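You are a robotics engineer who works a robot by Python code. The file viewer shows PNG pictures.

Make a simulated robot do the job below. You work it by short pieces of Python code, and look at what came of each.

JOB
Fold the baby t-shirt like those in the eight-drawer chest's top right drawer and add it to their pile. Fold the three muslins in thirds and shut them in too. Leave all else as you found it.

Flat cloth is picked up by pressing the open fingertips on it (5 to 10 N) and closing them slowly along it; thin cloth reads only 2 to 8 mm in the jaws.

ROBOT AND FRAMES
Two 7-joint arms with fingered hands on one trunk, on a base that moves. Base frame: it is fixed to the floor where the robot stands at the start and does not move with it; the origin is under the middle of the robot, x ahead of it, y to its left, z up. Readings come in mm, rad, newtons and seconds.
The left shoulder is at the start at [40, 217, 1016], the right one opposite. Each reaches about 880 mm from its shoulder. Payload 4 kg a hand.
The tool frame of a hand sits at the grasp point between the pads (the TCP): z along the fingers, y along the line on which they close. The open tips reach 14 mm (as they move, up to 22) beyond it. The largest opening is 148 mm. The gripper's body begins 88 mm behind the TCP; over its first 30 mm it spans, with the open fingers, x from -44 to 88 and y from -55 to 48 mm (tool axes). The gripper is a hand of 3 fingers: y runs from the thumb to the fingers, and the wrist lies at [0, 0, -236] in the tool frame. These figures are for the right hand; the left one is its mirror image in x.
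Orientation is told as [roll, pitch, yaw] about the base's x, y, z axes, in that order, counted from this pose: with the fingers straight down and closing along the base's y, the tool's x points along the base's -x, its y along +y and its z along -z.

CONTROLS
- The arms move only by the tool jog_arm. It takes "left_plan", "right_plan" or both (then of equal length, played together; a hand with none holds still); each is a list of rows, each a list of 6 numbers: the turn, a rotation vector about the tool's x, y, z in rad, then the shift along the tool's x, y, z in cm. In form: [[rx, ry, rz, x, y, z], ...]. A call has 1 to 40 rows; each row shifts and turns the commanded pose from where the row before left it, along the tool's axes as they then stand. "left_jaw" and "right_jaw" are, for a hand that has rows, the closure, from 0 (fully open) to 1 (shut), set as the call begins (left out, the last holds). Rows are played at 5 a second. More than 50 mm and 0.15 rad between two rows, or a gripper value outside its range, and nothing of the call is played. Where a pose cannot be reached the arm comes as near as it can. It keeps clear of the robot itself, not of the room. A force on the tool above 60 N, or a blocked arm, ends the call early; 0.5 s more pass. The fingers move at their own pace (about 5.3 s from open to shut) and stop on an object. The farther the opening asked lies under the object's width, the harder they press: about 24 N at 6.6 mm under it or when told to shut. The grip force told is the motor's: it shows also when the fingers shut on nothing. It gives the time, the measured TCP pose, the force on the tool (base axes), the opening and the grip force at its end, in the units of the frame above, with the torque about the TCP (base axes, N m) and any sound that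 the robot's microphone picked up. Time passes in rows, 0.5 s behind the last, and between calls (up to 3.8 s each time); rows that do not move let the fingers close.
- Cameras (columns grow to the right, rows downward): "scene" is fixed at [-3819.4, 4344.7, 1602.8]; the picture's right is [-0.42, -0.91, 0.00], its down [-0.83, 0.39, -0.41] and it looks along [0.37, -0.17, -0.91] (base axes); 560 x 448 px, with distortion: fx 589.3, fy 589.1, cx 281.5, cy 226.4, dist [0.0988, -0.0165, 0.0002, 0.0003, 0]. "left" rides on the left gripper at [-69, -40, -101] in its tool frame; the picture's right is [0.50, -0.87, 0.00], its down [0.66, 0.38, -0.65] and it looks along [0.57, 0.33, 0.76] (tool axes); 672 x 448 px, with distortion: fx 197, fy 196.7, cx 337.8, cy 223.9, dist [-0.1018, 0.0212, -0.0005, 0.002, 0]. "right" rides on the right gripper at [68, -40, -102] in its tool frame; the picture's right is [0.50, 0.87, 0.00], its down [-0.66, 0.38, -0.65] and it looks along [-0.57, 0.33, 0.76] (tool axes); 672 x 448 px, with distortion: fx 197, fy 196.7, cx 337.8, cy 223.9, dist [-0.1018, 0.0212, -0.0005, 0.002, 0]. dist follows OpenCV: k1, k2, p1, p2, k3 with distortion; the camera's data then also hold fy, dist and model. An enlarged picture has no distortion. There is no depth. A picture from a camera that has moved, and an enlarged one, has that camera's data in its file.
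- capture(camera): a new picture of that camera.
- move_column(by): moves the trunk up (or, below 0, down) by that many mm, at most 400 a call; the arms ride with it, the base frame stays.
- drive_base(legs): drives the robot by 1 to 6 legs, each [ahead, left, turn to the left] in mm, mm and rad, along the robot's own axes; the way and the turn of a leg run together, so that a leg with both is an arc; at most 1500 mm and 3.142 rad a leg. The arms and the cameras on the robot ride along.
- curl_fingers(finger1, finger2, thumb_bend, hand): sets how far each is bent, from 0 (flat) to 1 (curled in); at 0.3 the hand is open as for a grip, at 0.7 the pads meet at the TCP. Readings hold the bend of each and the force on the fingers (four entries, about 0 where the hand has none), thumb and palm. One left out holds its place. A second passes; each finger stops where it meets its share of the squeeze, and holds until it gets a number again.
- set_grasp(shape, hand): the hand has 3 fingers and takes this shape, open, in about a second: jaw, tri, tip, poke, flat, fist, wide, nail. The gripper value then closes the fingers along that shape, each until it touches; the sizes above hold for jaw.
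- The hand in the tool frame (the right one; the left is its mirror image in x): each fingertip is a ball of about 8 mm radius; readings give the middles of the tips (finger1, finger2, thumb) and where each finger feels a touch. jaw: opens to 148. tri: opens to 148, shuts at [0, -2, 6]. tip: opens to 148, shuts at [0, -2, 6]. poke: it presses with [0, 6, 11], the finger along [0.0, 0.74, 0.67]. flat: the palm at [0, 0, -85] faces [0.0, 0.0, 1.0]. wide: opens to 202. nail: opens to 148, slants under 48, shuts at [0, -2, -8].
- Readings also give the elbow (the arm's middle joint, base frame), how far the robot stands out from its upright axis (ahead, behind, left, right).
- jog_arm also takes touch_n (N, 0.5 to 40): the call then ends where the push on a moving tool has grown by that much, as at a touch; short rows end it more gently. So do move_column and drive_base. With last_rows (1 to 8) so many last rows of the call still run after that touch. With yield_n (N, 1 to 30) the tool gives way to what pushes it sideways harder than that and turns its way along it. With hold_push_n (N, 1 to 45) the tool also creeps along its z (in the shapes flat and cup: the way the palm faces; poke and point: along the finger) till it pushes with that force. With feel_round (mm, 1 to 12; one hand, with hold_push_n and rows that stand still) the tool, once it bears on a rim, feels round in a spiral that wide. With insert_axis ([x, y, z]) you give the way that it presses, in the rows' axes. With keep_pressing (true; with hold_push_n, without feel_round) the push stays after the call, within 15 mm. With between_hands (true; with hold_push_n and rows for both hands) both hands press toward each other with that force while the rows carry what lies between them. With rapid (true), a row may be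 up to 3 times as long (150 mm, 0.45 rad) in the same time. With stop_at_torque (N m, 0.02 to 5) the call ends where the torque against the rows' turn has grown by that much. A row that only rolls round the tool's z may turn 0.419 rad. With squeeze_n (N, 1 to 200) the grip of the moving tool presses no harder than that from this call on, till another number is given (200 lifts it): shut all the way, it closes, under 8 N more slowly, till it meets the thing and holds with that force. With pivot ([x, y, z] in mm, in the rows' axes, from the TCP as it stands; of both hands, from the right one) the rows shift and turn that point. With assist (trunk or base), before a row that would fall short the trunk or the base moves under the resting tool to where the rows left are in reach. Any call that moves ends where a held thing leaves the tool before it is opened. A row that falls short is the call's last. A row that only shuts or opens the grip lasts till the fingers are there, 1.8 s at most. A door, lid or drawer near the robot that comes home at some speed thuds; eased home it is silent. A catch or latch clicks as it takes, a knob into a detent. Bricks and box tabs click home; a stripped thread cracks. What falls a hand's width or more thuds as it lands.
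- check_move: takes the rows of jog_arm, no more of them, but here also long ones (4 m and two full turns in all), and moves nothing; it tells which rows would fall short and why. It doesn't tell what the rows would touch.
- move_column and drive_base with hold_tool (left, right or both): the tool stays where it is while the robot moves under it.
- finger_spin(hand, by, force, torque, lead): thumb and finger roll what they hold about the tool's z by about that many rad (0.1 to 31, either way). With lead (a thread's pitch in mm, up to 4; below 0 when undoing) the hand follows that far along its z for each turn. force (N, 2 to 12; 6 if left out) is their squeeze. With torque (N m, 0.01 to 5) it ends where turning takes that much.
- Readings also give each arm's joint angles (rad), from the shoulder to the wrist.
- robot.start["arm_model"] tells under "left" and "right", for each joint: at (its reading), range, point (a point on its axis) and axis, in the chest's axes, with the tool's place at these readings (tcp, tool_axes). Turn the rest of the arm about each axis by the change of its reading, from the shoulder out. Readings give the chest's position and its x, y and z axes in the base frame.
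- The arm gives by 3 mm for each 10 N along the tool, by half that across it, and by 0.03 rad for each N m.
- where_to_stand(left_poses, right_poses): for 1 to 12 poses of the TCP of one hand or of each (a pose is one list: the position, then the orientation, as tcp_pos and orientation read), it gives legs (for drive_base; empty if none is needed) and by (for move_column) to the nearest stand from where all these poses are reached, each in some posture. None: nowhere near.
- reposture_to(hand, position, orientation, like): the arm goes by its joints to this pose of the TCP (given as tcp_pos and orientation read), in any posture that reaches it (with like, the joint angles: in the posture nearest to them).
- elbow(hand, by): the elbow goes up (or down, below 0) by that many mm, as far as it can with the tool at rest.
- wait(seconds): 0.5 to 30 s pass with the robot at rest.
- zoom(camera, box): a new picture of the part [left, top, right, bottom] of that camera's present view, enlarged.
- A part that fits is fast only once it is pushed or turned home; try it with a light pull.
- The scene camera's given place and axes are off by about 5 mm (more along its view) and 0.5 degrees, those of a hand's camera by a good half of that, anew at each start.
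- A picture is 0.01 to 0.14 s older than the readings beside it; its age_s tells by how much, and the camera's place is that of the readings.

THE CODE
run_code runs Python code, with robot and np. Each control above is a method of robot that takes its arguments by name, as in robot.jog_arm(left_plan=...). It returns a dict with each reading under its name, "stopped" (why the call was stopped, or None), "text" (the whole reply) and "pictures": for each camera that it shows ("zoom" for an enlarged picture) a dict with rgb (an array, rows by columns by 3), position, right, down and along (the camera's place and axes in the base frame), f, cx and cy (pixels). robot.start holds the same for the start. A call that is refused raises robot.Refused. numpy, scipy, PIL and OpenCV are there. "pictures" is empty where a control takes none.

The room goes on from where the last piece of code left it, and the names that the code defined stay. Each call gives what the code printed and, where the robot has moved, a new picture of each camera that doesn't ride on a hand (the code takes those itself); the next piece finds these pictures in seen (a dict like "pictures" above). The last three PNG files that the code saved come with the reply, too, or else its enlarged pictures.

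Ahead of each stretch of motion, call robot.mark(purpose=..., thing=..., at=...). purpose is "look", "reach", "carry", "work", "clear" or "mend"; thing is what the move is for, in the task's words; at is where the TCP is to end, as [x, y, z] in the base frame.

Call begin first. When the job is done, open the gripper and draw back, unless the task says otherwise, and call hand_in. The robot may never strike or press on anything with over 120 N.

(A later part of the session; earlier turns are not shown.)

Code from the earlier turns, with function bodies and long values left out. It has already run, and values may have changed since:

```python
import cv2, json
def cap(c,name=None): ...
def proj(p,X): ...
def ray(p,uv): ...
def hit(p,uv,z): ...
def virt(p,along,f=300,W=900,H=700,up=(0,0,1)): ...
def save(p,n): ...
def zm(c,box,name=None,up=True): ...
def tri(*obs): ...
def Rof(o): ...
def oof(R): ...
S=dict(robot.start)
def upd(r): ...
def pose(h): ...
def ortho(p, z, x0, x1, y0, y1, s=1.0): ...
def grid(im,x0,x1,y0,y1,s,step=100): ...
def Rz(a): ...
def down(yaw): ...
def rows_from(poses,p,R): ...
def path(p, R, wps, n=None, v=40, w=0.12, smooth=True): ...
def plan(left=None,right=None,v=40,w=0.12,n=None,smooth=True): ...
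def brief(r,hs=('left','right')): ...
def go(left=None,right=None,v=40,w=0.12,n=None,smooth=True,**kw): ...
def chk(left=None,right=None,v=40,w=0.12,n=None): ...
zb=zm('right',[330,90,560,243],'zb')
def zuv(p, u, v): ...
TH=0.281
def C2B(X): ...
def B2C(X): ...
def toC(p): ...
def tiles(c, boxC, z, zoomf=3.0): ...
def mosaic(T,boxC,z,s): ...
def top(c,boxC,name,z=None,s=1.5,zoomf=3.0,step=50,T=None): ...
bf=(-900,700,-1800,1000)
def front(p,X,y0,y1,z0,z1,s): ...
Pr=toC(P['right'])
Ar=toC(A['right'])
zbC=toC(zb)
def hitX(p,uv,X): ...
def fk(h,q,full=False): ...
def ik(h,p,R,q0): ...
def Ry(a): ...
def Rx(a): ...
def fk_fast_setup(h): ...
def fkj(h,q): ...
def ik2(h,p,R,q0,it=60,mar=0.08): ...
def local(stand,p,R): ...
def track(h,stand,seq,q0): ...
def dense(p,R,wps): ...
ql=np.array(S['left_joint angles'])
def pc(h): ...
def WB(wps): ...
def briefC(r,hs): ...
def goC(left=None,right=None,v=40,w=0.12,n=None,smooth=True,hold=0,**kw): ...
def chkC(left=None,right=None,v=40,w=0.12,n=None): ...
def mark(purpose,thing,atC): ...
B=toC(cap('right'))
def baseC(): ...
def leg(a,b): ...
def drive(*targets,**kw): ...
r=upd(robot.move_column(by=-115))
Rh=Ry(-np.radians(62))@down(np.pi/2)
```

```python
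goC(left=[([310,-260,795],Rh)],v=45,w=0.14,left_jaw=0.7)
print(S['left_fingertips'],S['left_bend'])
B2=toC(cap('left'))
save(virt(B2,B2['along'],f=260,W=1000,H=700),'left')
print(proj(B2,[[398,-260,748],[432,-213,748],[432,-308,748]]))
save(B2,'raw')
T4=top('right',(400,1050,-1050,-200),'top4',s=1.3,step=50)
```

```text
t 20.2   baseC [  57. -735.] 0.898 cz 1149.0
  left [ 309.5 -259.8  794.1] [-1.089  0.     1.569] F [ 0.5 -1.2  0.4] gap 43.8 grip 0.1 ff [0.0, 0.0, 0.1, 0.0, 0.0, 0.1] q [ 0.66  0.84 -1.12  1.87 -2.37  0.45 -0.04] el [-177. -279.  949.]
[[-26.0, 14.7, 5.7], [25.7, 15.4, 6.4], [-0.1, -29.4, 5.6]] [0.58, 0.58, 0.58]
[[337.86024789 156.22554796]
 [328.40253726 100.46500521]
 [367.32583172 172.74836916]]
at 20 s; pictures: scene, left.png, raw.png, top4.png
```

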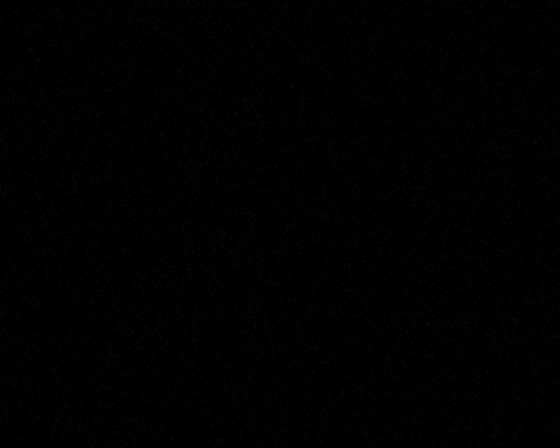

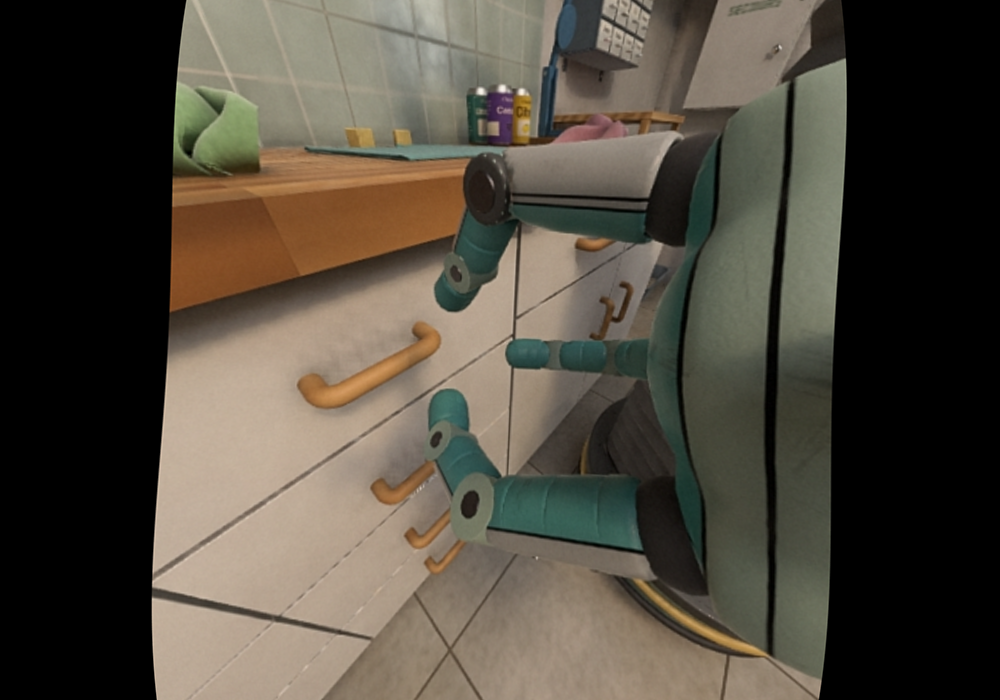

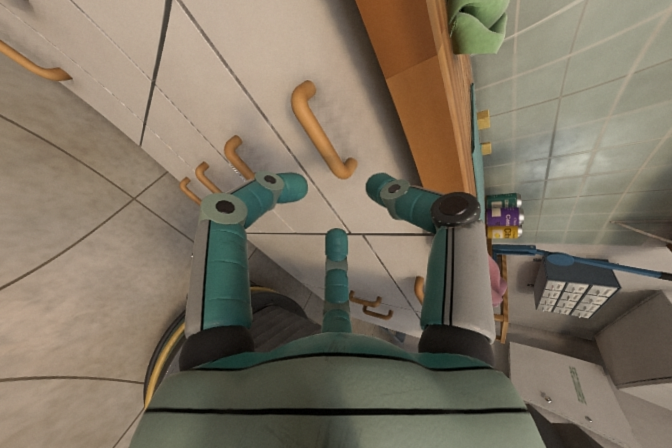

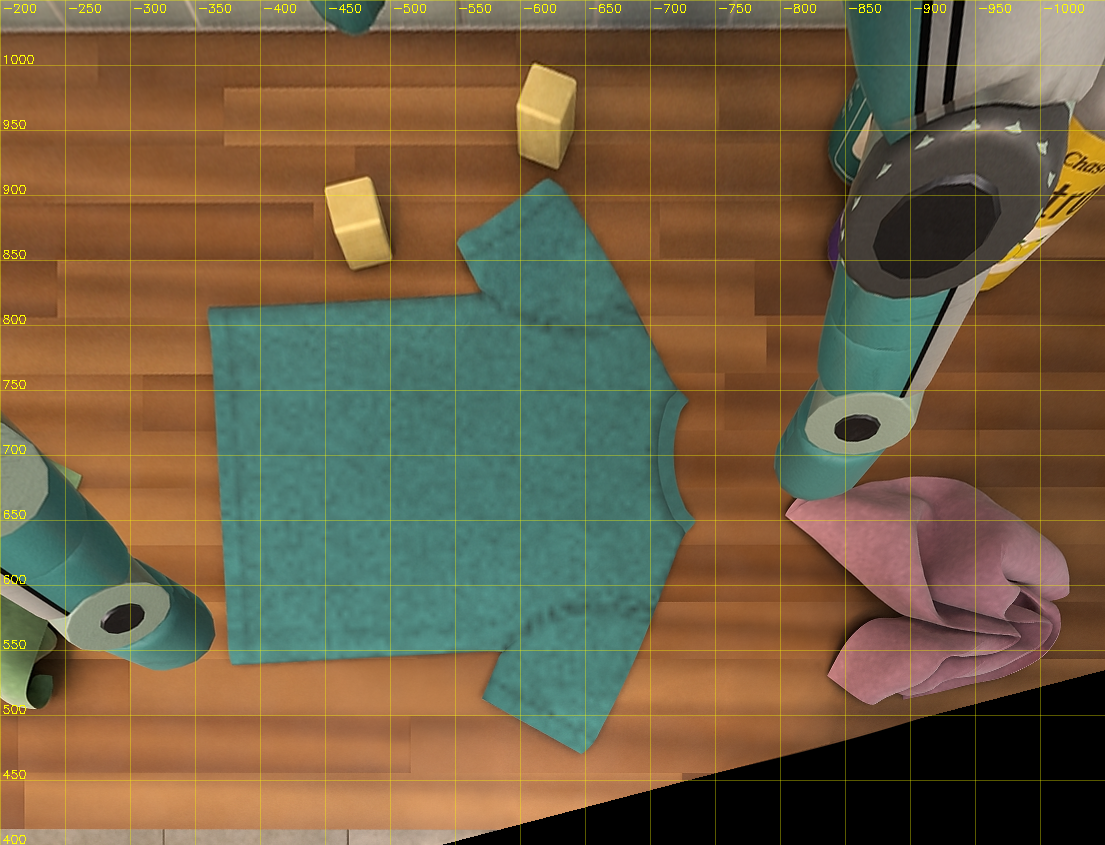

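```python
print('footL',tri((B2,(308,88)),(Pr,(425.8,206.7))))
print('footR',tri((B2,(351,163.5)),(Pr,(375.8,195.8))))
def lineXZ(*obs):
    A_=[];b_=[]
    for p,uv in obs:
        d=ray(p,uv);n=np.array([d[2],-d[0]]);n/=np.linalg.norm(n);A_.append(n);b_.append(n@p['position'][[0,2]])
    x=np.linalg.lstsq(np.array(A_),np.array(b_),rcond=None)[0];return x,np.array(A_)@x-b_
print('bar',lineXZ((B2,(318,138)),(Pr,(330+450/6,100+525/6)),(zbC,zuv(zb,520,331))))
print('counter top edge',lineXZ((B2,(450,110)),(Ar,(330,129)),(Pr,(300,193.5))))
print('counter bottom',hitX(B2,(400,120),408),hitX(B2,(452,120),408))
print('gap below',hitX(B2,(245,83),437),'gap right',hitX(B2,(300,234),437),'gap left',hitX(B2,(158,60),437))
```

```text
footL (array([ 440.49135085, -193.21100732,  726.77633226]), [0.6207421649909372, 0.6207421649911569])
footR (array([ 442.2941458 , -294.89994393,  725.00905617]), [0.2371253110140644, 0.23712531101392859])
bar (array([414.23425303, 723.76806947]), array([ 0.29583817, -0.80304608,  0.54608894]))
counter top edge (array([396.89796105, 853.00121985]), array([ 3.28734506,  7.67421095, -9.40029441]))
counter bottom [ 408.         -250.05576042  817.1400765 ] [ 408.         -263.24214078  854.85690825]
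gap below [ 437.         -147.81036056  653.67735216] gap right [ 437.         -439.18350849  487.25780205] gap left [437.         -50.6165822  533.19611536]
at 20 s; pictures: none, as the robot has not moved
```

```python
Rh=Ry(-np.radians(70))@down(np.pi/2)
bar=np.array([414.,-244,724]); g=bar+2*Rh[:,2]+4*Rh[:,1]
chkC(left=[(g-45*Rh[:,2],Rh),(g,Rh),(g-[380,0,0],Rh)],v=100,w=0.3)
mark('reach',"the top right drawer's handle",g)
goC(left=[(g-45*Rh[:,2],Rh),(g,Rh)],v=22)
save(cap('left'),'raw')
```

```text
every row is in reach
t 22.3   baseC [  57. -735.] 0.898 cz 1149.0
  left [ 414.4 -243.3  718.8] [-1.217 -0.002  1.571] F [ 1.  -1.5  0.4] gap 43.8 grip 0.0 ff [0.0, 0.0, 0.1, 0.1, 0.0, 0.0] q [ 0.91  0.53 -1.61  1.3  -1.94 -0.16 -0.04] el [ -49. -269.  946.]
at 22 s; pictures: scene, left.png, raw.png
```

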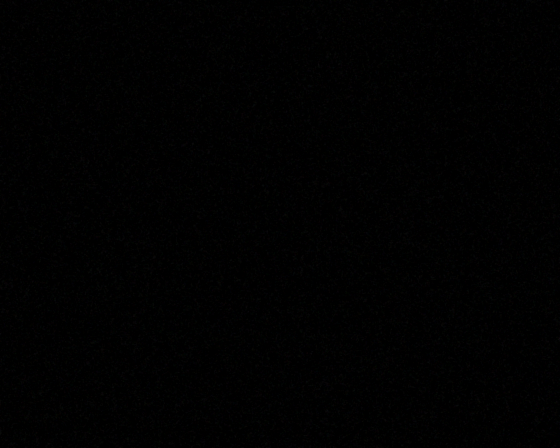

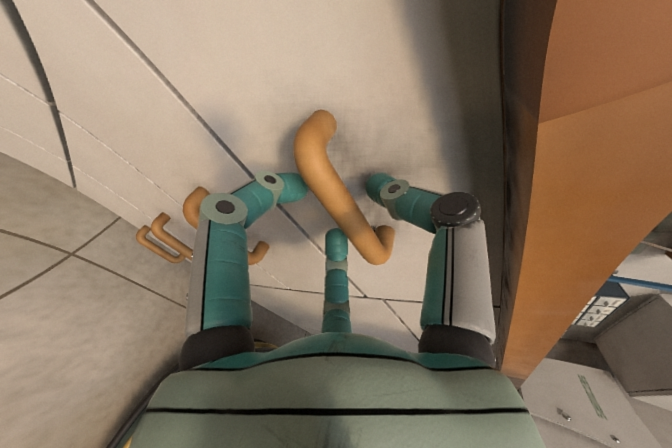

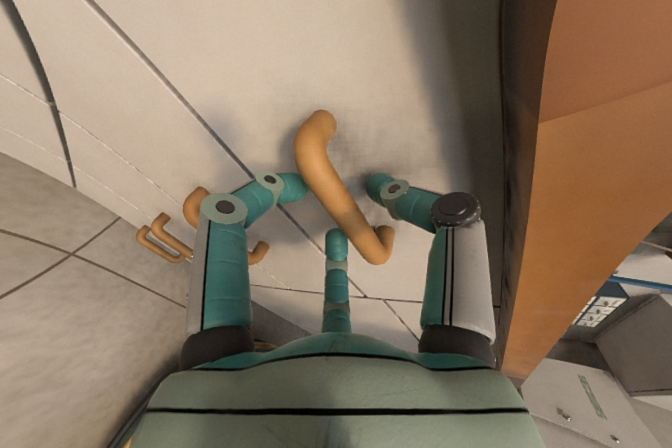

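```python
def cap(c): return toC(robot.capture(camera=c)['pictures'][c])
def still(hs,n,**kw):
    r=upd(robot.jog_arm(**{h+'_plan':[[0.]*6]*n for h in hs},**kw));briefC(r,hs);return r
mark('work',"the chest's top right drawer",g-[280,0,0])
still(['left'],5,left_jaw=1.0)
print(S['left_fingertips'])
p,R=pc('left')
if S['left_finger_gap']>5:
    goC(left=[(p-[280,0,0],R)],right=[([400,-540,1120],down(1.1))],v=16,yield_n=8)
D=cap('right');save(virt(D,D['along'],f=260,W=1000,H=700),'right')
save(cap('left'),'left')
```

```text
t 25.2   baseC [  57. -735.] 0.898 cz 1149.0
  left [ 415.7 -243.5  718.6] [-1.215 -0.002  1.569] F [ 3.9 -1.3 -0.2] gap 8.6 grip 24.0 ff [2.3, 2.9, 0.1, 0.1, 19.0, 0.0] q [ 0.91  0.53 -1.61  1.3  -1.94 -0.16 -0.04] el [ -48. -269.  946.]
  >> left_mean force: [2.31, -0.89, 0.25]
  >> left_touch: [[-20.5, 1.5, -12.1], [20.5, 2.2, -12.2], [-0.1, -8.5, -1.9]]
  >> right_mean force: [-0.79, -0.19, 0.71]
[[-5.4, 0.3, 4.3], [4.3, 0.6, 4.1], [0.1, -11.0, 2.8]]
t 29.5   baseC [  57. -735.] 0.898 cz 1149.0
  left [ 134.  -243.6  718.8] [-1.217  0.     1.571] F [ 3.5 -0.1  0.5] gap 8.3 grip 23.8 ff [2.4, 3.2, 0.0, 0.0, 18.9, 0.0] q [ 0.8   1.15 -1.81  1.7  -2.09 -0.56  0.18] el [-260. -276. 1021.]
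  right [ 398.5 -538.4 1120. ] [-0.003  0.     1.1  ] F [-0.1  0.4  1.2] gap 147.8 grip 0.0 ff [0.0, 0.0, 0.1, 0.0, 0.1, 0.0] q [ 1.94  0.62 -1.3   2.06 -1.92  2.33  2.06] el [ 582. -732. 1271.]
  >> left_touch: [[-20.7, 3.4, -12.1], [19.7, 3.0, -12.2], [0.1, -7.4, -1.6]]
at 30 s; pictures: scene, right.png, left.png
```

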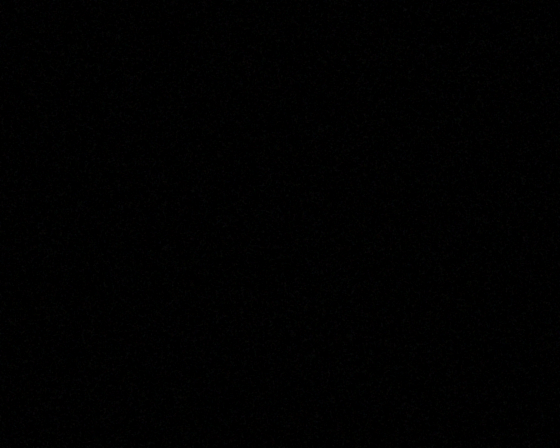

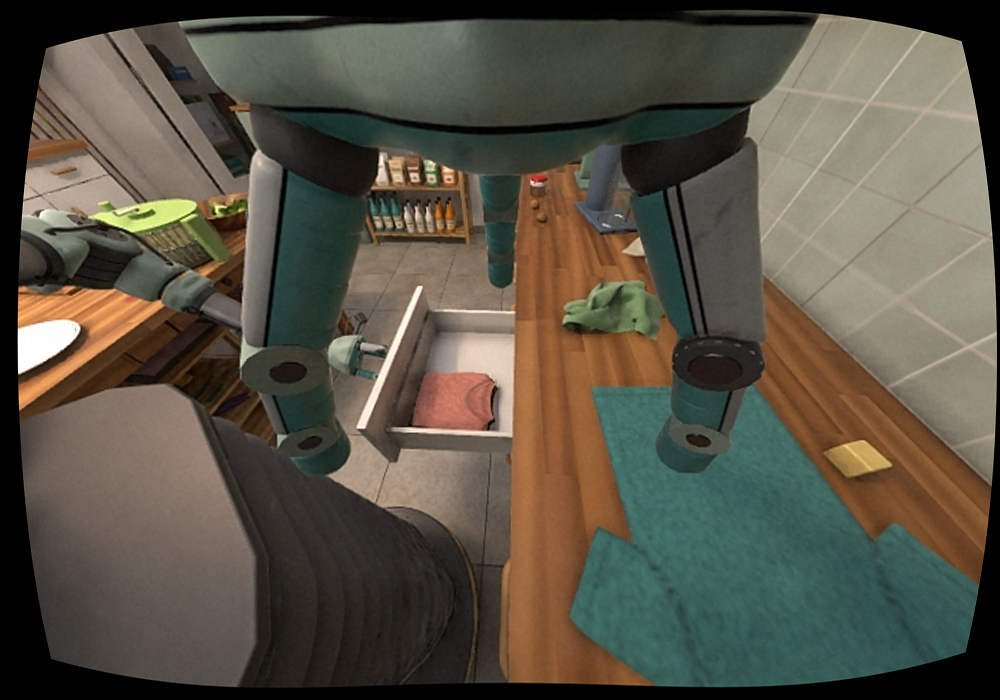

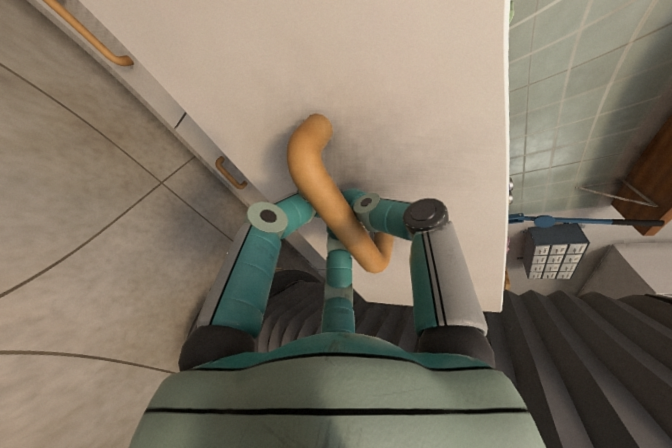

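```python
def zmC(c,box,name=None): return toC(zm(c,box,name))
zp=zmC('right',[320,140,425,210],'zp')
bd=(50,500,-520,0)
T5=top('right',bd,'top5',z=680,s=2,step=50)
bd2=(-150,500,-900,0)
save(grid(ortho(D,805,*bd2,1),*bd2,1,100),'o1')
```

```text
at 30 s; pictures: zp.png, top5.png, o1.png
```

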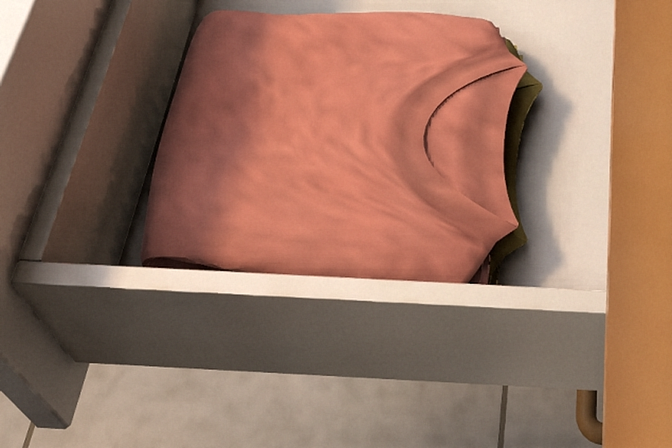

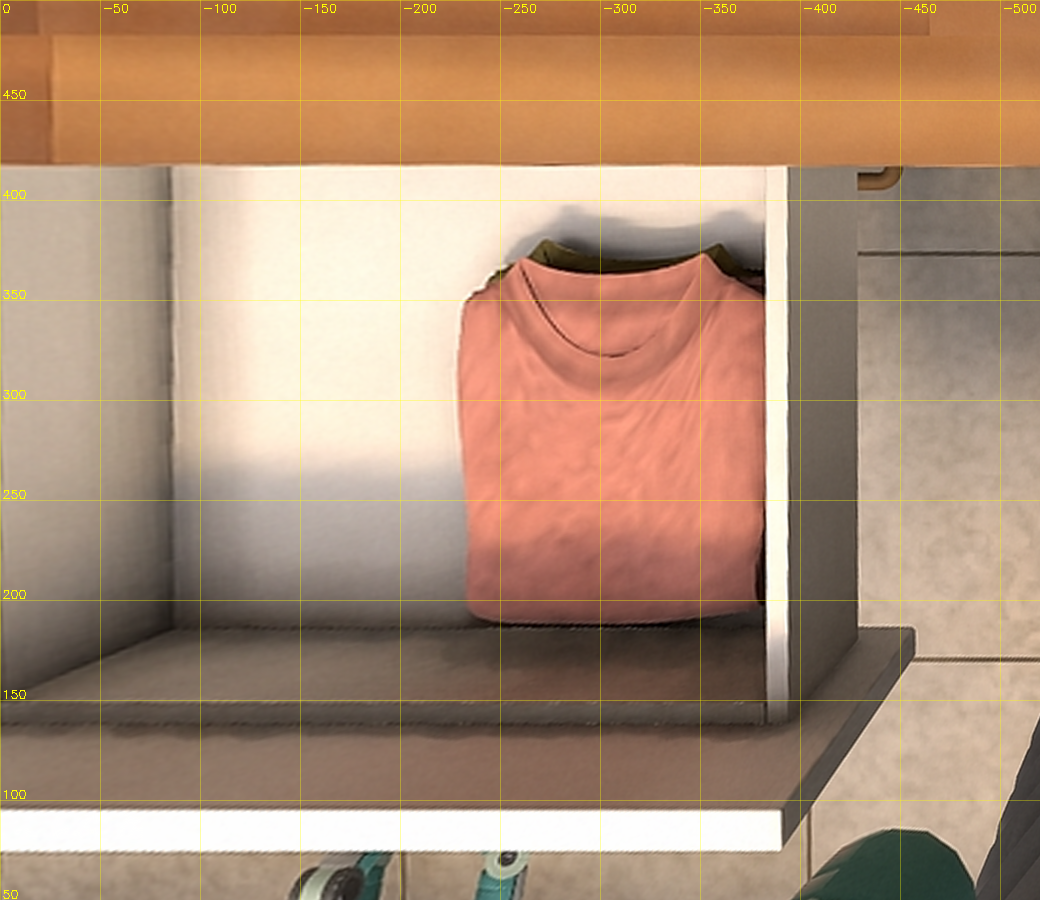

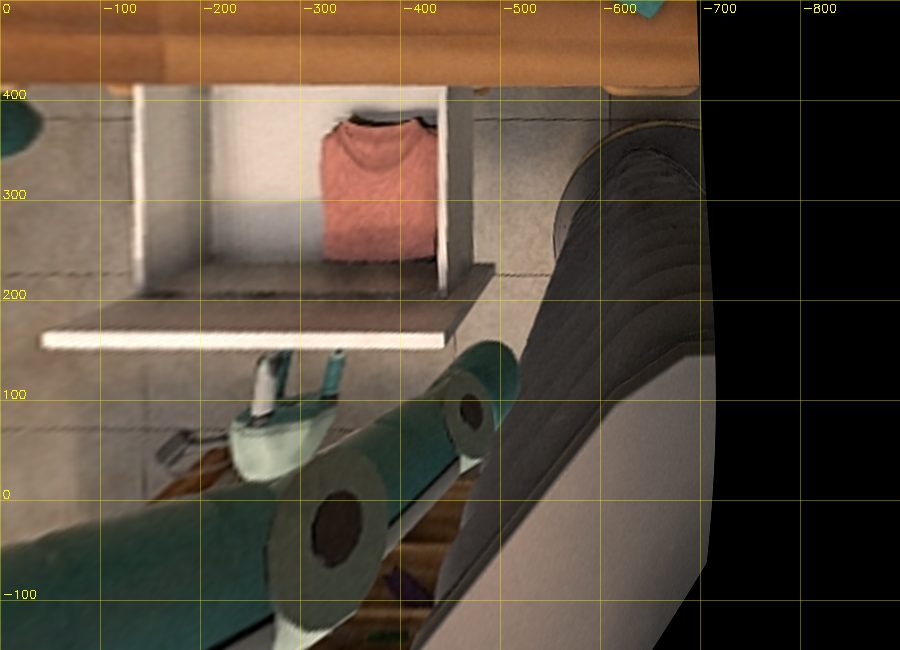

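```python
p,R=pc('left')
mark('work',"the chest's top right drawer",p-[120,0,0])
goC(left=[(p-[120,0,0],R)],v=8,smooth=False,touch_n=8)
D2=cap('right');save(virt(D2,D2['along'],f=260,W=1000,H=700),'right')
```

```text
t 33.1 STOP: stopped in row 11 (left hand): the force on the tool changed by as much as was asked; the commanded pose now lies on the row's line, as far along as the tool got baseC [  57. -735.] 0.898 cz 1149.0
  left [  71.8 -243.8  718.9] [-1.217  0.     1.571] F [ 5.7 -0.4  0.2] gap 8.0 grip 24.4 ff [2.6, 3.4, 0.0, 0.0, 19.1, 0.0] q [ 0.78  1.25 -1.86  1.67 -2.16 -0.72  0.3 ] el [-290. -288. 1041.]
  >> left_touch: [[-21.1, 2.9, -11.7], [20.1, 2.9, -11.8], [0.0, -7.4, -2.2]]
  >> stopped in row 11 (left hand): the force on the tool changed by as much as was asked; the commanded pose now lies on the row's line, as far along as the tool got
at 33 s; pictures: scene, right.png
```

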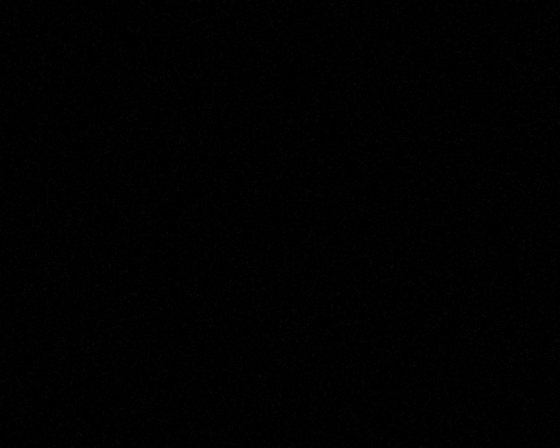

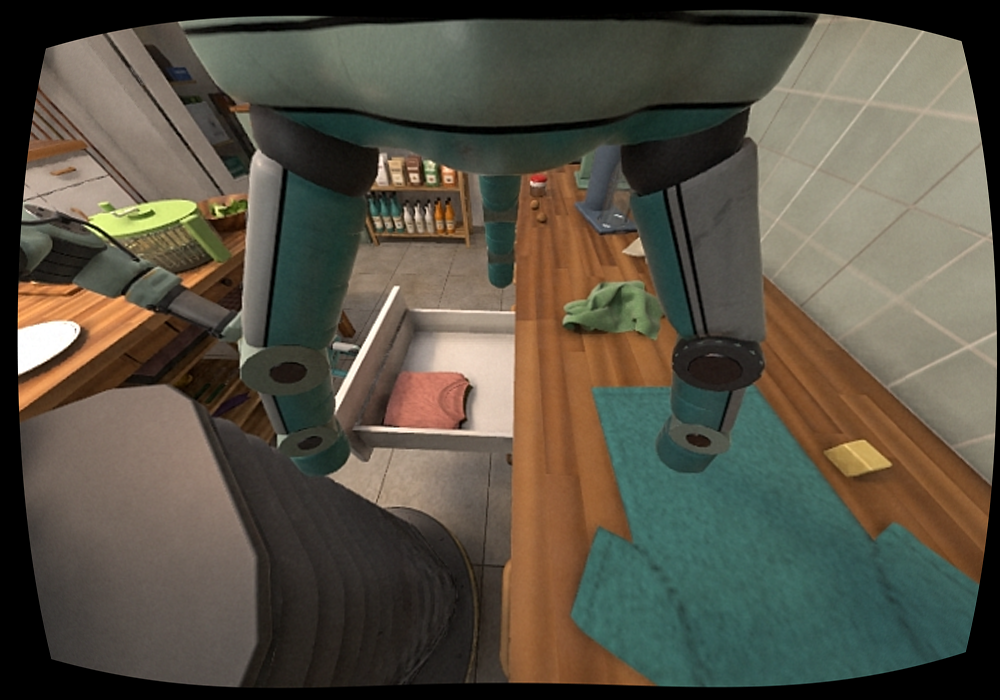

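```python
T6=top('right',bd,'top6',z=680,s=2,step=50)
a=mosaic(T5,bd,680,2).astype(np.float32);b=mosaic(T6,bd,680,2).astype(np.float32)
def shift(x0,x1,y0,y1):
    v0,v1=int((500-x1)*2),int((500-x0)*2);u0,u1=int((0-y1)*2),int((0-y0)*2)
    t=a[v0:v1,u0:u1];m=cv2.matchTemplate(b[v0:min(v1+200,900),u0:u1],t,cv2.TM_CCOEFF_NORMED)[:,0]
    i=int(m.argmax());i=i+0.5*(m[i-1]-m[i+1])/(m[i-1]-2*m[i]+m[i+1]);return i/2,m.max()
cz=D['position'][2];print(D['position'])
for nm,bb in [('collar',(310,365,-350,-260)),('floor corner',(178,200,-120,-70)),('fold',(185,210,-300,-225))]:
    s_,q=shift(*bb);print(nm,s_,q,'z=',cz-62.2*(cz-680)/s_)
zp2=zmC('right',[350,140,440,200],'zp')
```

```text
[ 402.83415268 -617.22084818 1220.5       ]
collar 64.713165 0.9483897 z= 700.9905639698924
floor corner 61.96559 0.95736516 z= 677.9553518525222
fold 64.698204 0.9498307 z= 700.8704291553319
at 33 s; pictures: top6.png, zp.png
```

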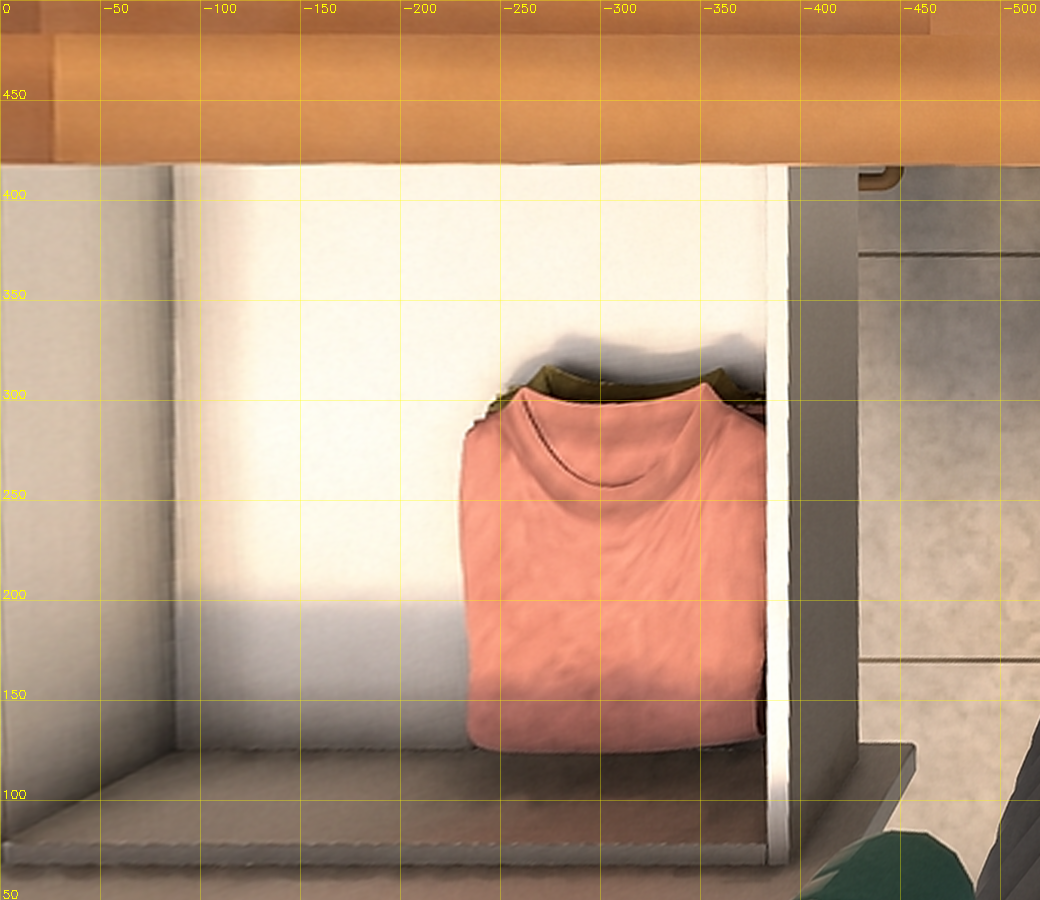

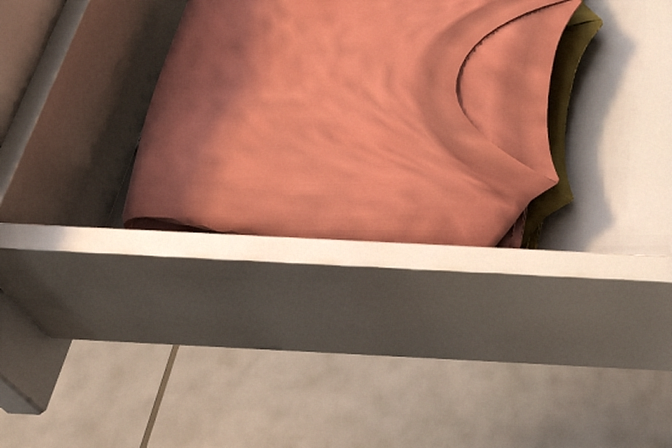

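```python
p,R=pc('left')
mark('clear',"the top right drawer's handle",[250,-220,950])
still(['left'],4,left_jaw=0.7)
p,R=pc('left')
wp=[(p+[-35,0,12],R),([45,-244,860],Ry(-np.radians(45))@down(np.pi/2+0.1)),([250,-220,950],down(2.12))]
wr=[([430,-580,1080],down(2.12))]
chkC(left=wp,right=wr)
```

```text
t 35.7   baseC [  57. -735.] 0.898 cz 1149.0
  left [  70.6 -243.6  718.7] [-1.217 -0.002  1.571] F [-2.2 -1.2 -0.2] gap 43.8 grip 0.1 ff [0.0, 0.0, 0.1, 0.0, 3.0, 0.0] q [ 0.77  1.25 -1.86  1.67 -2.16 -0.72  0.3 ] el [-290. -289. 1041.]
  >> left_mean force: [-0.89, -1.68, -1.22]
  >> left_touch: [-, -, [0.3, -33.7, 15.7]]
  >> right_mean force: [0.1, 0.1, 0.3]
left hand would fall short: row 4, 5, 6, 7, 8, 9, 10, 11, 12, 13, 14 (row 4: joint 3, 5 at its end (1 is at the shoulder); short by 10.0 mm and 0.035 rad; another posture of the arm reaches the last pose; with assist the robot looks for a place from which the rows are in reach)
at 36 s; pictures: scene
```

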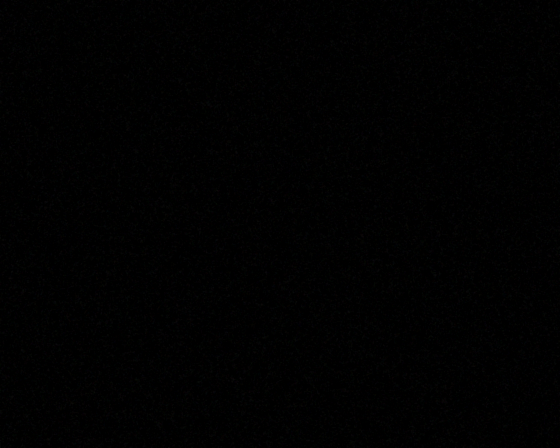

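```python
def standNow():
    b=baseC();return (b[0],b[1],b[2],S['chest position'][2])
def fkC(h,q,stand=None):
    st=standNow() if stand is None else stand
    p,R,pts,_=fkj(h,q);M=Rz(st[2]);o=np.array([st[0],st[1],st[3]])
    return M@(p+[8,0,-3])+o,M@R,(pts+[8,0,-3])@M.T+o
q0=np.array(S['left_joint angles']);print(fkC('left',q0)[0],pc('left')[0])
qt,e,_=ik2('left',*local(standNow(),[250,-220,950],down(2.12)),[1.7,0.6,-1.7,1.4,-2.0,1.9,0.0]);print(qt,e)
for t in np.linspace(0,1,11):
    a,B_,pts=fkC('left',q0+(qt-q0)*t);print(np.round(a),np.round(oof(B_),2),np.round(B_[:,2],2),np.round(pts[3]))
```

```text
[  71.59724229 -238.45849312  720.37830374] [  70.6050194  -243.63567316  718.7       ]
[ 1.71436442  0.59485273 -1.6756551   1.65893767 -2.0449141   1.86676687
  0.11311036] 0.10345077152994171
[  72. -238.  720.] [-1.22 -0.01  1.57] [ 0.94  0.   -0.34] [-290. -282. 1039.]
[ 113. -206.  712.] [-1.12  0.02  1.64] [ 0.9   0.05 -0.44] [-266. -267. 1034.]
[ 150. -180.  712.] [-1.01  0.05  1.7 ] [ 0.84  0.08 -0.53] [-239. -252. 1035.]
[ 183. -160.  719.] [-0.89  0.07  1.76] [ 0.77  0.1  -0.63] [-212. -239. 1040.]
[ 210. -147.  733.] [-0.77  0.09  1.82] [ 0.69  0.11 -0.71] [-184. -226. 1049.]
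[ 233. -142.  755.] [-0.65  0.1   1.87] [ 0.6   0.11 -0.79] [-156. -215. 1064.]
[ 249. -144.  783.] [-0.52  0.1   1.93] [ 0.5   0.09 -0.86] [-128. -207. 1082.]
[ 258. -153.  817.] [-0.39  0.09  1.98] [ 0.39  0.08 -0.92] [-101. -202. 1105.]
[ 262. -169.  857.] [-0.26  0.07  2.03] [ 0.26  0.05 -0.96] [ -75. -199. 1131.]
[ 259. -192.  901.] [-0.13  0.04  2.07] [ 0.13  0.03 -0.99] [ -51. -201. 1160.]
[ 250. -220.  950.] [-0.   -0.    2.12] [ 0.  0. -1.] [ -29. -206. 1191.]
at 36 s; pictures: none, as the robot has not moved
```

```python
def jpath(h,qs,n):
    qs=np.array(qs,float);c=np.concatenate([[0],np.cumsum(np.abs(np.diff(qs,axis=0)).max(1))])
    out=[fkC(h,[np.interp(t,c,qs[:,k]) for k in range(7)])[:2] for t in np.linspace(0,c[-1],n+1)]
    d0=pc(h)[0]-out[0][0]
    return [(p+d0*(1-i/n),R) for i,(p,R) in enumerate(out)][1:]
p,R=pc('left')
cands={}
for nm,(v1,tl) in {'a':([45,-244,870],70),'b':([45,-225,880],62),'c':([45,-210,880],70),'d':([45,-200,880],55)}.items():
    R1=Ry(-np.radians(tl))@down(np.pi/2)
    for nm2,(v2,tl2,yw) in {'1':([220,-200,900],50,0),'2':([220,-160,900],45,0.2),'3':([250,-200,920],60,0),'4':([150,-170,900],35,0.2)}.items():
        R2=Ry(-np.radians(tl2))@down(np.pi/2+yw)
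        wp=[(p+[-30,0,10],R),(v1,R1),(v2,R2),([250,-220,950],down(2.12))]
        t=robot.check_move(**plan(WB(wp),None,45,0.14))['text'].split('\n')[0]
        cands[nm+nm2]=wp;print(nm+nm2,t[:170])
```

```text
a1 every row is in reach
a2 left hand would fall short: row 6, 7, 8, 9, 10, 11, 12, 13, 14, 15 (row 6: joint 3, 5 at its end (1 is at the shoulder); short by 10.0 mm and 0.035 rad; another posture o
a3 every row is in reach
a4 left hand would fall short: row 11, 12, 13, 14, 15 (row 11: joint 2, 5 at its end (1 is at the shoulder); short by 21.0 mm and 0.122 rad; another posture of the arm reach
b1 left hand would fall short: row 17 (row 17: joint 1, 2 at its end (1 is at the shoulder); short by 4.0 mm and 0.052 rad; another posture of the arm reaches the last pose;
b2 left hand would fall short: row 11, 12, 13, 14, 15, 16 (row 11: joint 2, 5 at its end (1 is at the shoulder); short by 7.0 mm and 0.07 rad; another posture of the arm rea
b3 left hand would fall short: row 19 (row 19: joint 1, 2 at its end (1 is at the shoulder); short by 1.0 mm and 0.052 rad; another posture of the arm reaches the last pose;
b4 left hand would fall short: row 10, 11, 12, 13, 14 (row 10: joint 2, 5 at its end (1 is at the shoulder); short by 20.0 mm and 0.122 rad; another posture of the arm reach
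c1 left hand would fall short: row 9, 10, 11, 12, 13, 14, 15, 16, 17 (row 9: joint 3, 5 at its end (1 is at the shoulder); short by 38.0 mm and 0.087 rad; another posture of
c2 left hand would fall short: row 6, 12, 13, 14, 15, 16 (row 6: joint 5 at its end (1 is at the shoulder); short by 39.0 mm and 0.105 rad; another posture of the arm reache
c3 every row is in reach
c4 left hand would fall short: row 6, 12, 13, 14, 15 (row 6: joint 5 at its end (1 is at the shoulder); short by 25.0 mm and 0.14 rad; another posture of the arm reaches the
d1 left hand would fall short: row 4, 5 (row 4: joint 3, 5 at its end (1 is at the shoulder); short by 20.0 mm and 0.035 rad; another posture of the arm reaches the last pos
d2 left hand would fall short: row 4, 5, 10, 11, 12, 13, 14, 15, 16 (row 4: joint 3, 5 at its end (1 is at the shoulder); short by 18.0 mm and 0.035 rad; another posture of 
d3 left hand would fall short: row 4, 5 (row 4: joint 3, 5 at its end (1 is at the shoulder); short by 18.0 mm and 0.035 rad; another posture of the arm reaches the last pos
d4 left hand would fall short: row 4, 5, 6, 7, 8, 9, 10, 11, 12, 13, 14 (row 4: joint 5 at its end (1 is at the shoulder); short by 17.0 mm and 0.035 rad; another posture of
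at 36 s; pictures: scene
```

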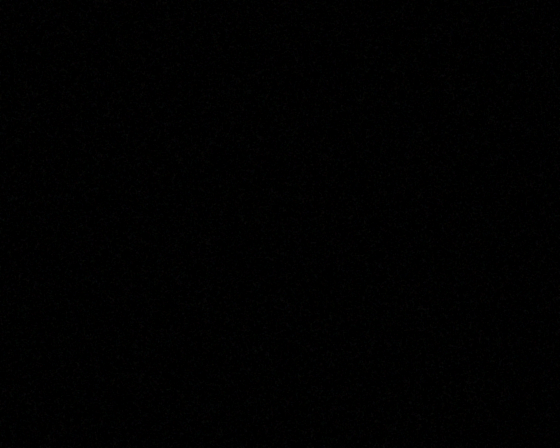

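```python
goC(left=cands['a1'],right=wr,v=45,w=0.14,right_jaw=0.65)
E=cap('left');save(virt(E,E['along'],f=260,W=1000,H=700),'left')
T7=top('left',bd,'top7',z=700,s=2,step=50)
```

```text
t 41.5   baseC [  57. -735.] 0.898 cz 1148.9
  left [ 251.5 -220.5  950.1] [2.000e-03 0.000e+00 2.122e+00] F [ 0.3  0.1 -0.4] gap 45.1 grip 0.1 ff [0.0, 0.0, 0.0, 0.0, 0.0, 0.1] q [ 2.06  0.48 -2.23  1.66 -1.53  1.36  0.21] el [ -11. -241. 1290.]
  right [ 431.2 -581.3 1079.4] [-0.004 -0.005  2.124] F [-0.5 -0.6  0.3] gap 52.2 grip 0.0 ff [0.0, 0.0, 0.0, 0.1, 0.0, 0.0] q [ 1.94  0.81 -1.41  2.21 -1.87  2.17  1.05] el [ 602. -796. 1254.]
at 41 s; pictures: scene, left.png, top7.png
```

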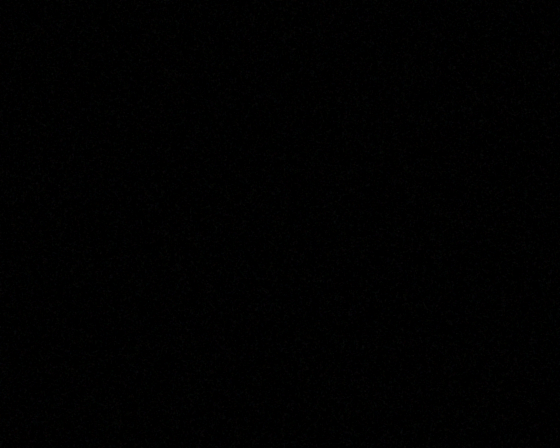

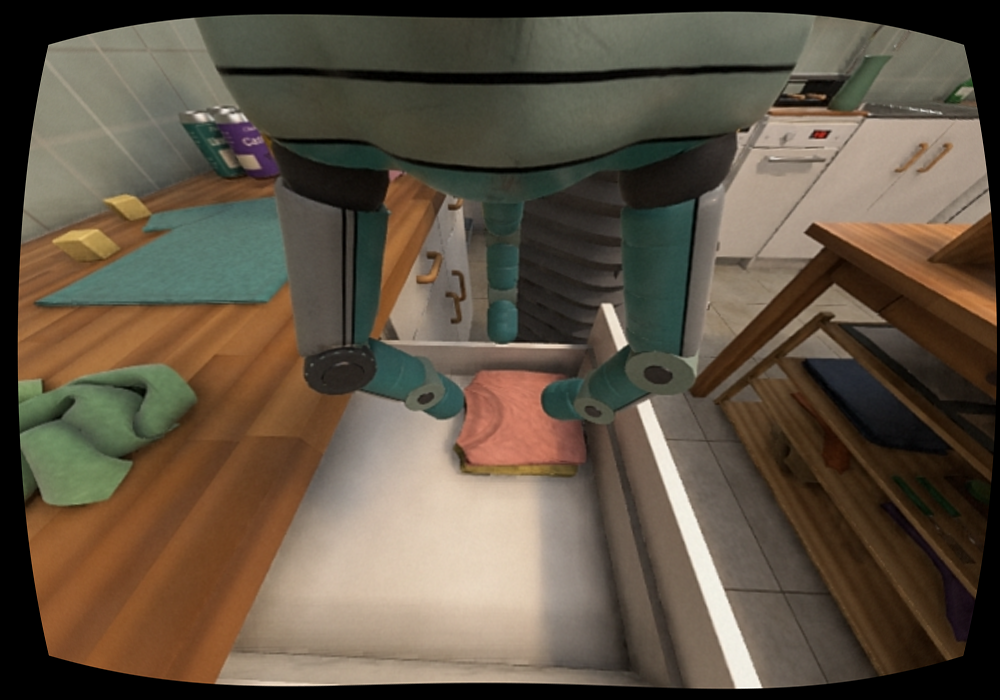

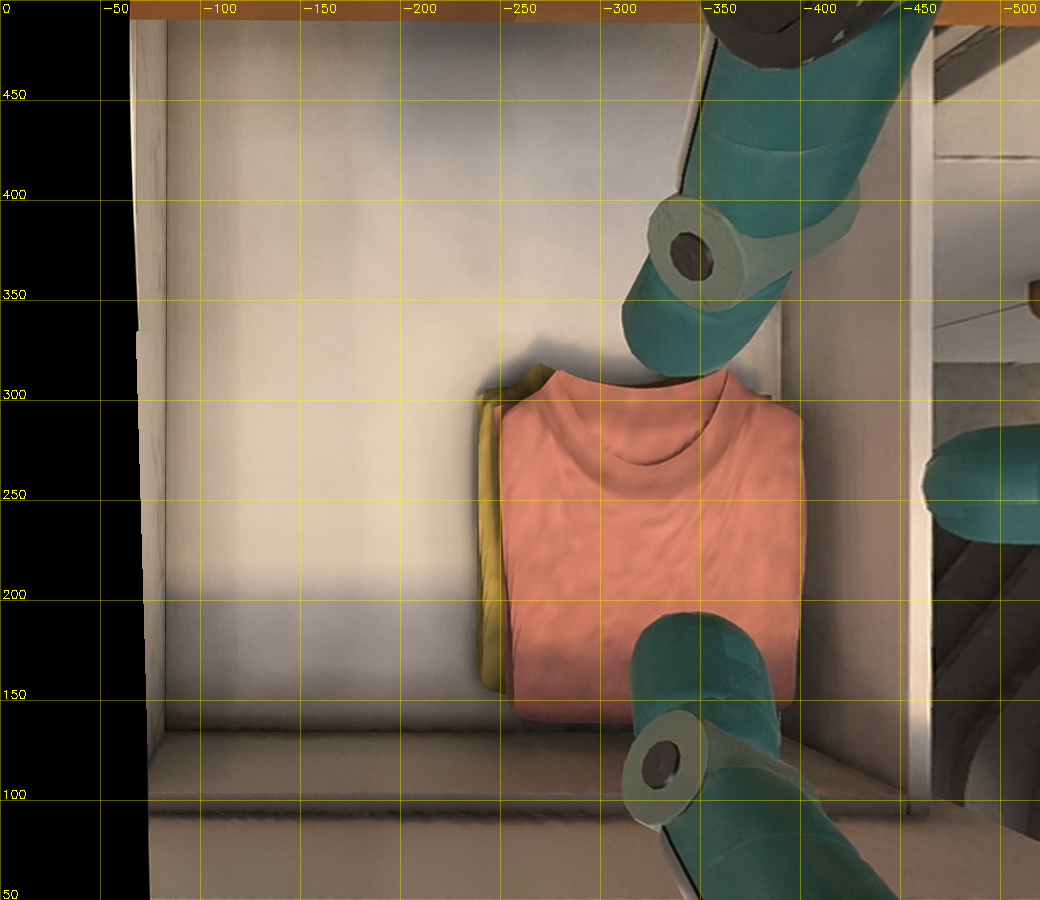

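```python
zq=zmC('left',[270,120,390,200],'zq')
qL=np.array(S['left_joint angles']);qR=np.array(S['right_joint angles'])
zt=866
for st in [(130,-700,0.35,1149),(130,-690,0.25,1149),(110,-700,0.4,1149)]:
    print(st)
    for h,q,pts_ in [('left',qL,[(555,-390,zt),(465,-390,zt),(550,-390,zt+20),(715,-375,zt),(640,-380,zt)]),('right',qR,[(495,-635,zt),(400,-635,zt),(520,-635,zt+130),(650,-635,zt),(805,-625,zt),(540,-625,zt)])]:
        for pt in pts_:
            q,e,pts=ik2(h,*local(st,pt,down(np.pi/2)),q,mar=0.03)
            print('  ',h,pt,round(e,1),np.round(q,2),round(np.linalg.norm(pts[5]-pts[1])))
```

```text
(130, -700, 0.35, 1149)
   left (555, -390, 866) 0.3 [ 1.9   0.43 -2.25  1.72 -1.63  1.19  0.43] 470
   left (465, -390, 866) 0.2 [ 1.99  0.56 -2.32  2.09 -1.79  1.12  0.71] 383
   left (550, -390, 886) 0.4 [ 1.96  0.43 -2.27  1.75 -1.59  1.19  0.42] 463
   left (715, -375, 866) 0.5 [ 1.67  0.04 -2.25  0.65 -1.39  1.51 -0.31] 629
   left (640, -380, 866) 0.0 [ 1.83  0.25 -2.28  1.28 -1.43  1.26  0.1 ] 555
   right (495, -635, 866) 0.4 [ 1.48  0.43 -1.63  2.18 -2.29  1.86  1.51] 359
   right (400, -635, 866) 0.0 [ 1.43  0.26 -1.62  2.4  -2.37  1.97  1.84] 300
   right (520, -635, 996) 0.0 [ 1.73  0.46 -1.48  2.09 -2.03  2.01  1.32] 383
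   right (650, -635, 866) 0.0 [ 1.53  0.49 -1.66  1.67 -2.17  1.77  0.99] 480
   right (805, -625, 866) 0.1 [ 1.54  0.23 -1.71  0.76 -2.02  1.74  0.33] 620
   right (540, -625, 866) 0.1 [ 1.52  0.45 -1.67  2.03 -2.22  1.79  1.38] 398
(130, -690, 0.25, 1149)
   left (555, -390, 866) 0.0 [ 1.94  0.54 -2.3   1.83 -1.67  1.17  0.54] 446
   left (465, -390, 866) 0.2 [ 2.02  0.66 -2.37  2.18 -1.85  1.13  0.81] 358
   left (550, -390, 886) 0.3 [ 2.    0.54 -2.32  1.86 -1.63  1.17  0.53] 439
   left (715, -375, 866) 0.1 [ 1.74  0.21 -2.27  0.91 -1.4   1.41 -0.13] 606
   left (640, -380, 866) 0.0 [ 1.87  0.38 -2.31  1.41 -1.47  1.22  0.22] 531
   right (495, -635, 866) 0.0 [ 1.49  0.35 -1.64  2.13 -2.27  1.85  1.44] 373
   right (400, -635, 866) 0.0 [ 1.44  0.21 -1.63  2.36 -2.36  1.95  1.77] 311
   right (520, -635, 996) 0.0 [ 1.74  0.37 -1.49  2.03 -2.02  1.99  1.26] 398
   right (650, -635, 866) 0.0 [ 1.53  0.38 -1.67  1.59 -2.15  1.76  0.92] 497
   right (805, -625, 866) 0.4 [ 1.53  0.04 -1.73  0.51 -1.99  1.76  0.17] 638
   right (540, -625, 866) 0.0 [ 1.56  0.35 -1.71  1.97 -2.17  1.73  1.34] 413
(110, -700, 0.4, 1149)
   left (555, -390, 866) 0.0 [ 1.86  0.33 -2.22  1.57 -1.58  1.23  0.32] 500
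   left (465, -390, 866) 0.2 [ 1.95  0.48 -2.28  1.97 -1.72  1.14  0.61] 413
   left (550, -390, 886) 0.5 [ 1.92  0.34 -2.23  1.61 -1.55  1.23  0.32] 494
   left (715, -375, 866) 21.9 [ 1.54 -0.22 -2.54  0.1  -1.1   1.73 -0.67] 638
   left (640, -380, 866) 192.9 [ 1.62 -0.37 -2.54  0.06 -1.99  2.83 -1.29] 645
   right (495, -635, 866) 0.2 [ 1.48  0.51 -1.62  2.17 -2.28  1.86  1.47] 362
   right (400, -635, 866) 0.0 [ 1.43  0.35 -1.61  2.4  -2.37  1.96  1.8 ] 301
   right (520, -635, 996) 0.0 [ 1.74  0.53 -1.5   2.07 -2.03  2.01  1.28] 387
   right (650, -635, 866) 0.0 [ 1.53  0.55 -1.66  1.64 -2.16  1.77  0.95] 486
   right (805, -625, 866) 0.1 [ 1.53  0.26 -1.72  0.67 -2.01  1.75  0.26] 628
   right (540, -625, 866) 0.1 [ 1.53  0.52 -1.68  2.01 -2.21  1.78  1.35] 402
at 41 s; pictures: zq.png
```

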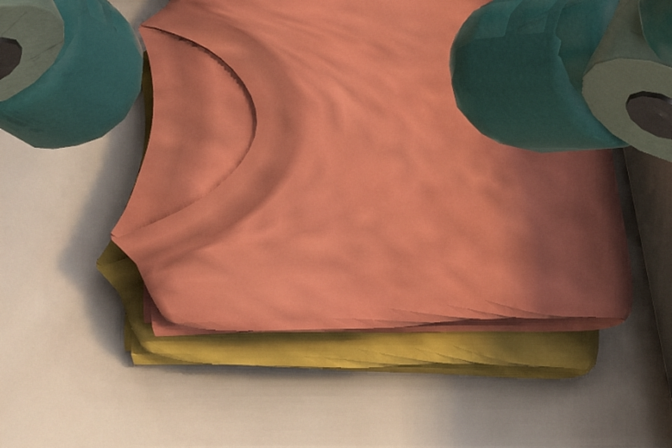

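```python
mark('reach',"the t-shirt's near side",[555,-392,900])
drive((135,-695,0.32))
T8=top('right',(400,1000,-900,-250),'top8',z=854,s=1.5,step=50)
T9=top('left',(400,1000,-900,-250),'top9',z=854,s=1.5,step=50)
```

```text
[[ 87.44 -12.1   -0.58]]
t 43.9   baseC [ 136. -699.] 0.314 cz 1148.9
  left [ 582.3 -373.5  949.6] [0.002 0.    1.538] F [ 0.4  0.3 -0.4] gap 45.1 grip 0.1 ff [0.1, 0.1, 0.0, 0.0, 0.0, 0.1] q [ 2.06  0.48 -2.23  1.66 -1.53  1.36  0.21] el [ 351. -246. 1290.]
  right [ 533.1 -773.6 1079. ] [-0.002 -0.005  1.538] F [-0.3 -0.5  0.9] gap 52.2 grip 0.0 ff [0.0, 0.1, 0.1, 0.1, 0.0, 0.0] q [ 1.94  0.81 -1.41  2.21 -1.87  2.17  1.05] el [  557. -1046.  1254.]
at 44 s; pictures: scene, top8.png, top9.png
```

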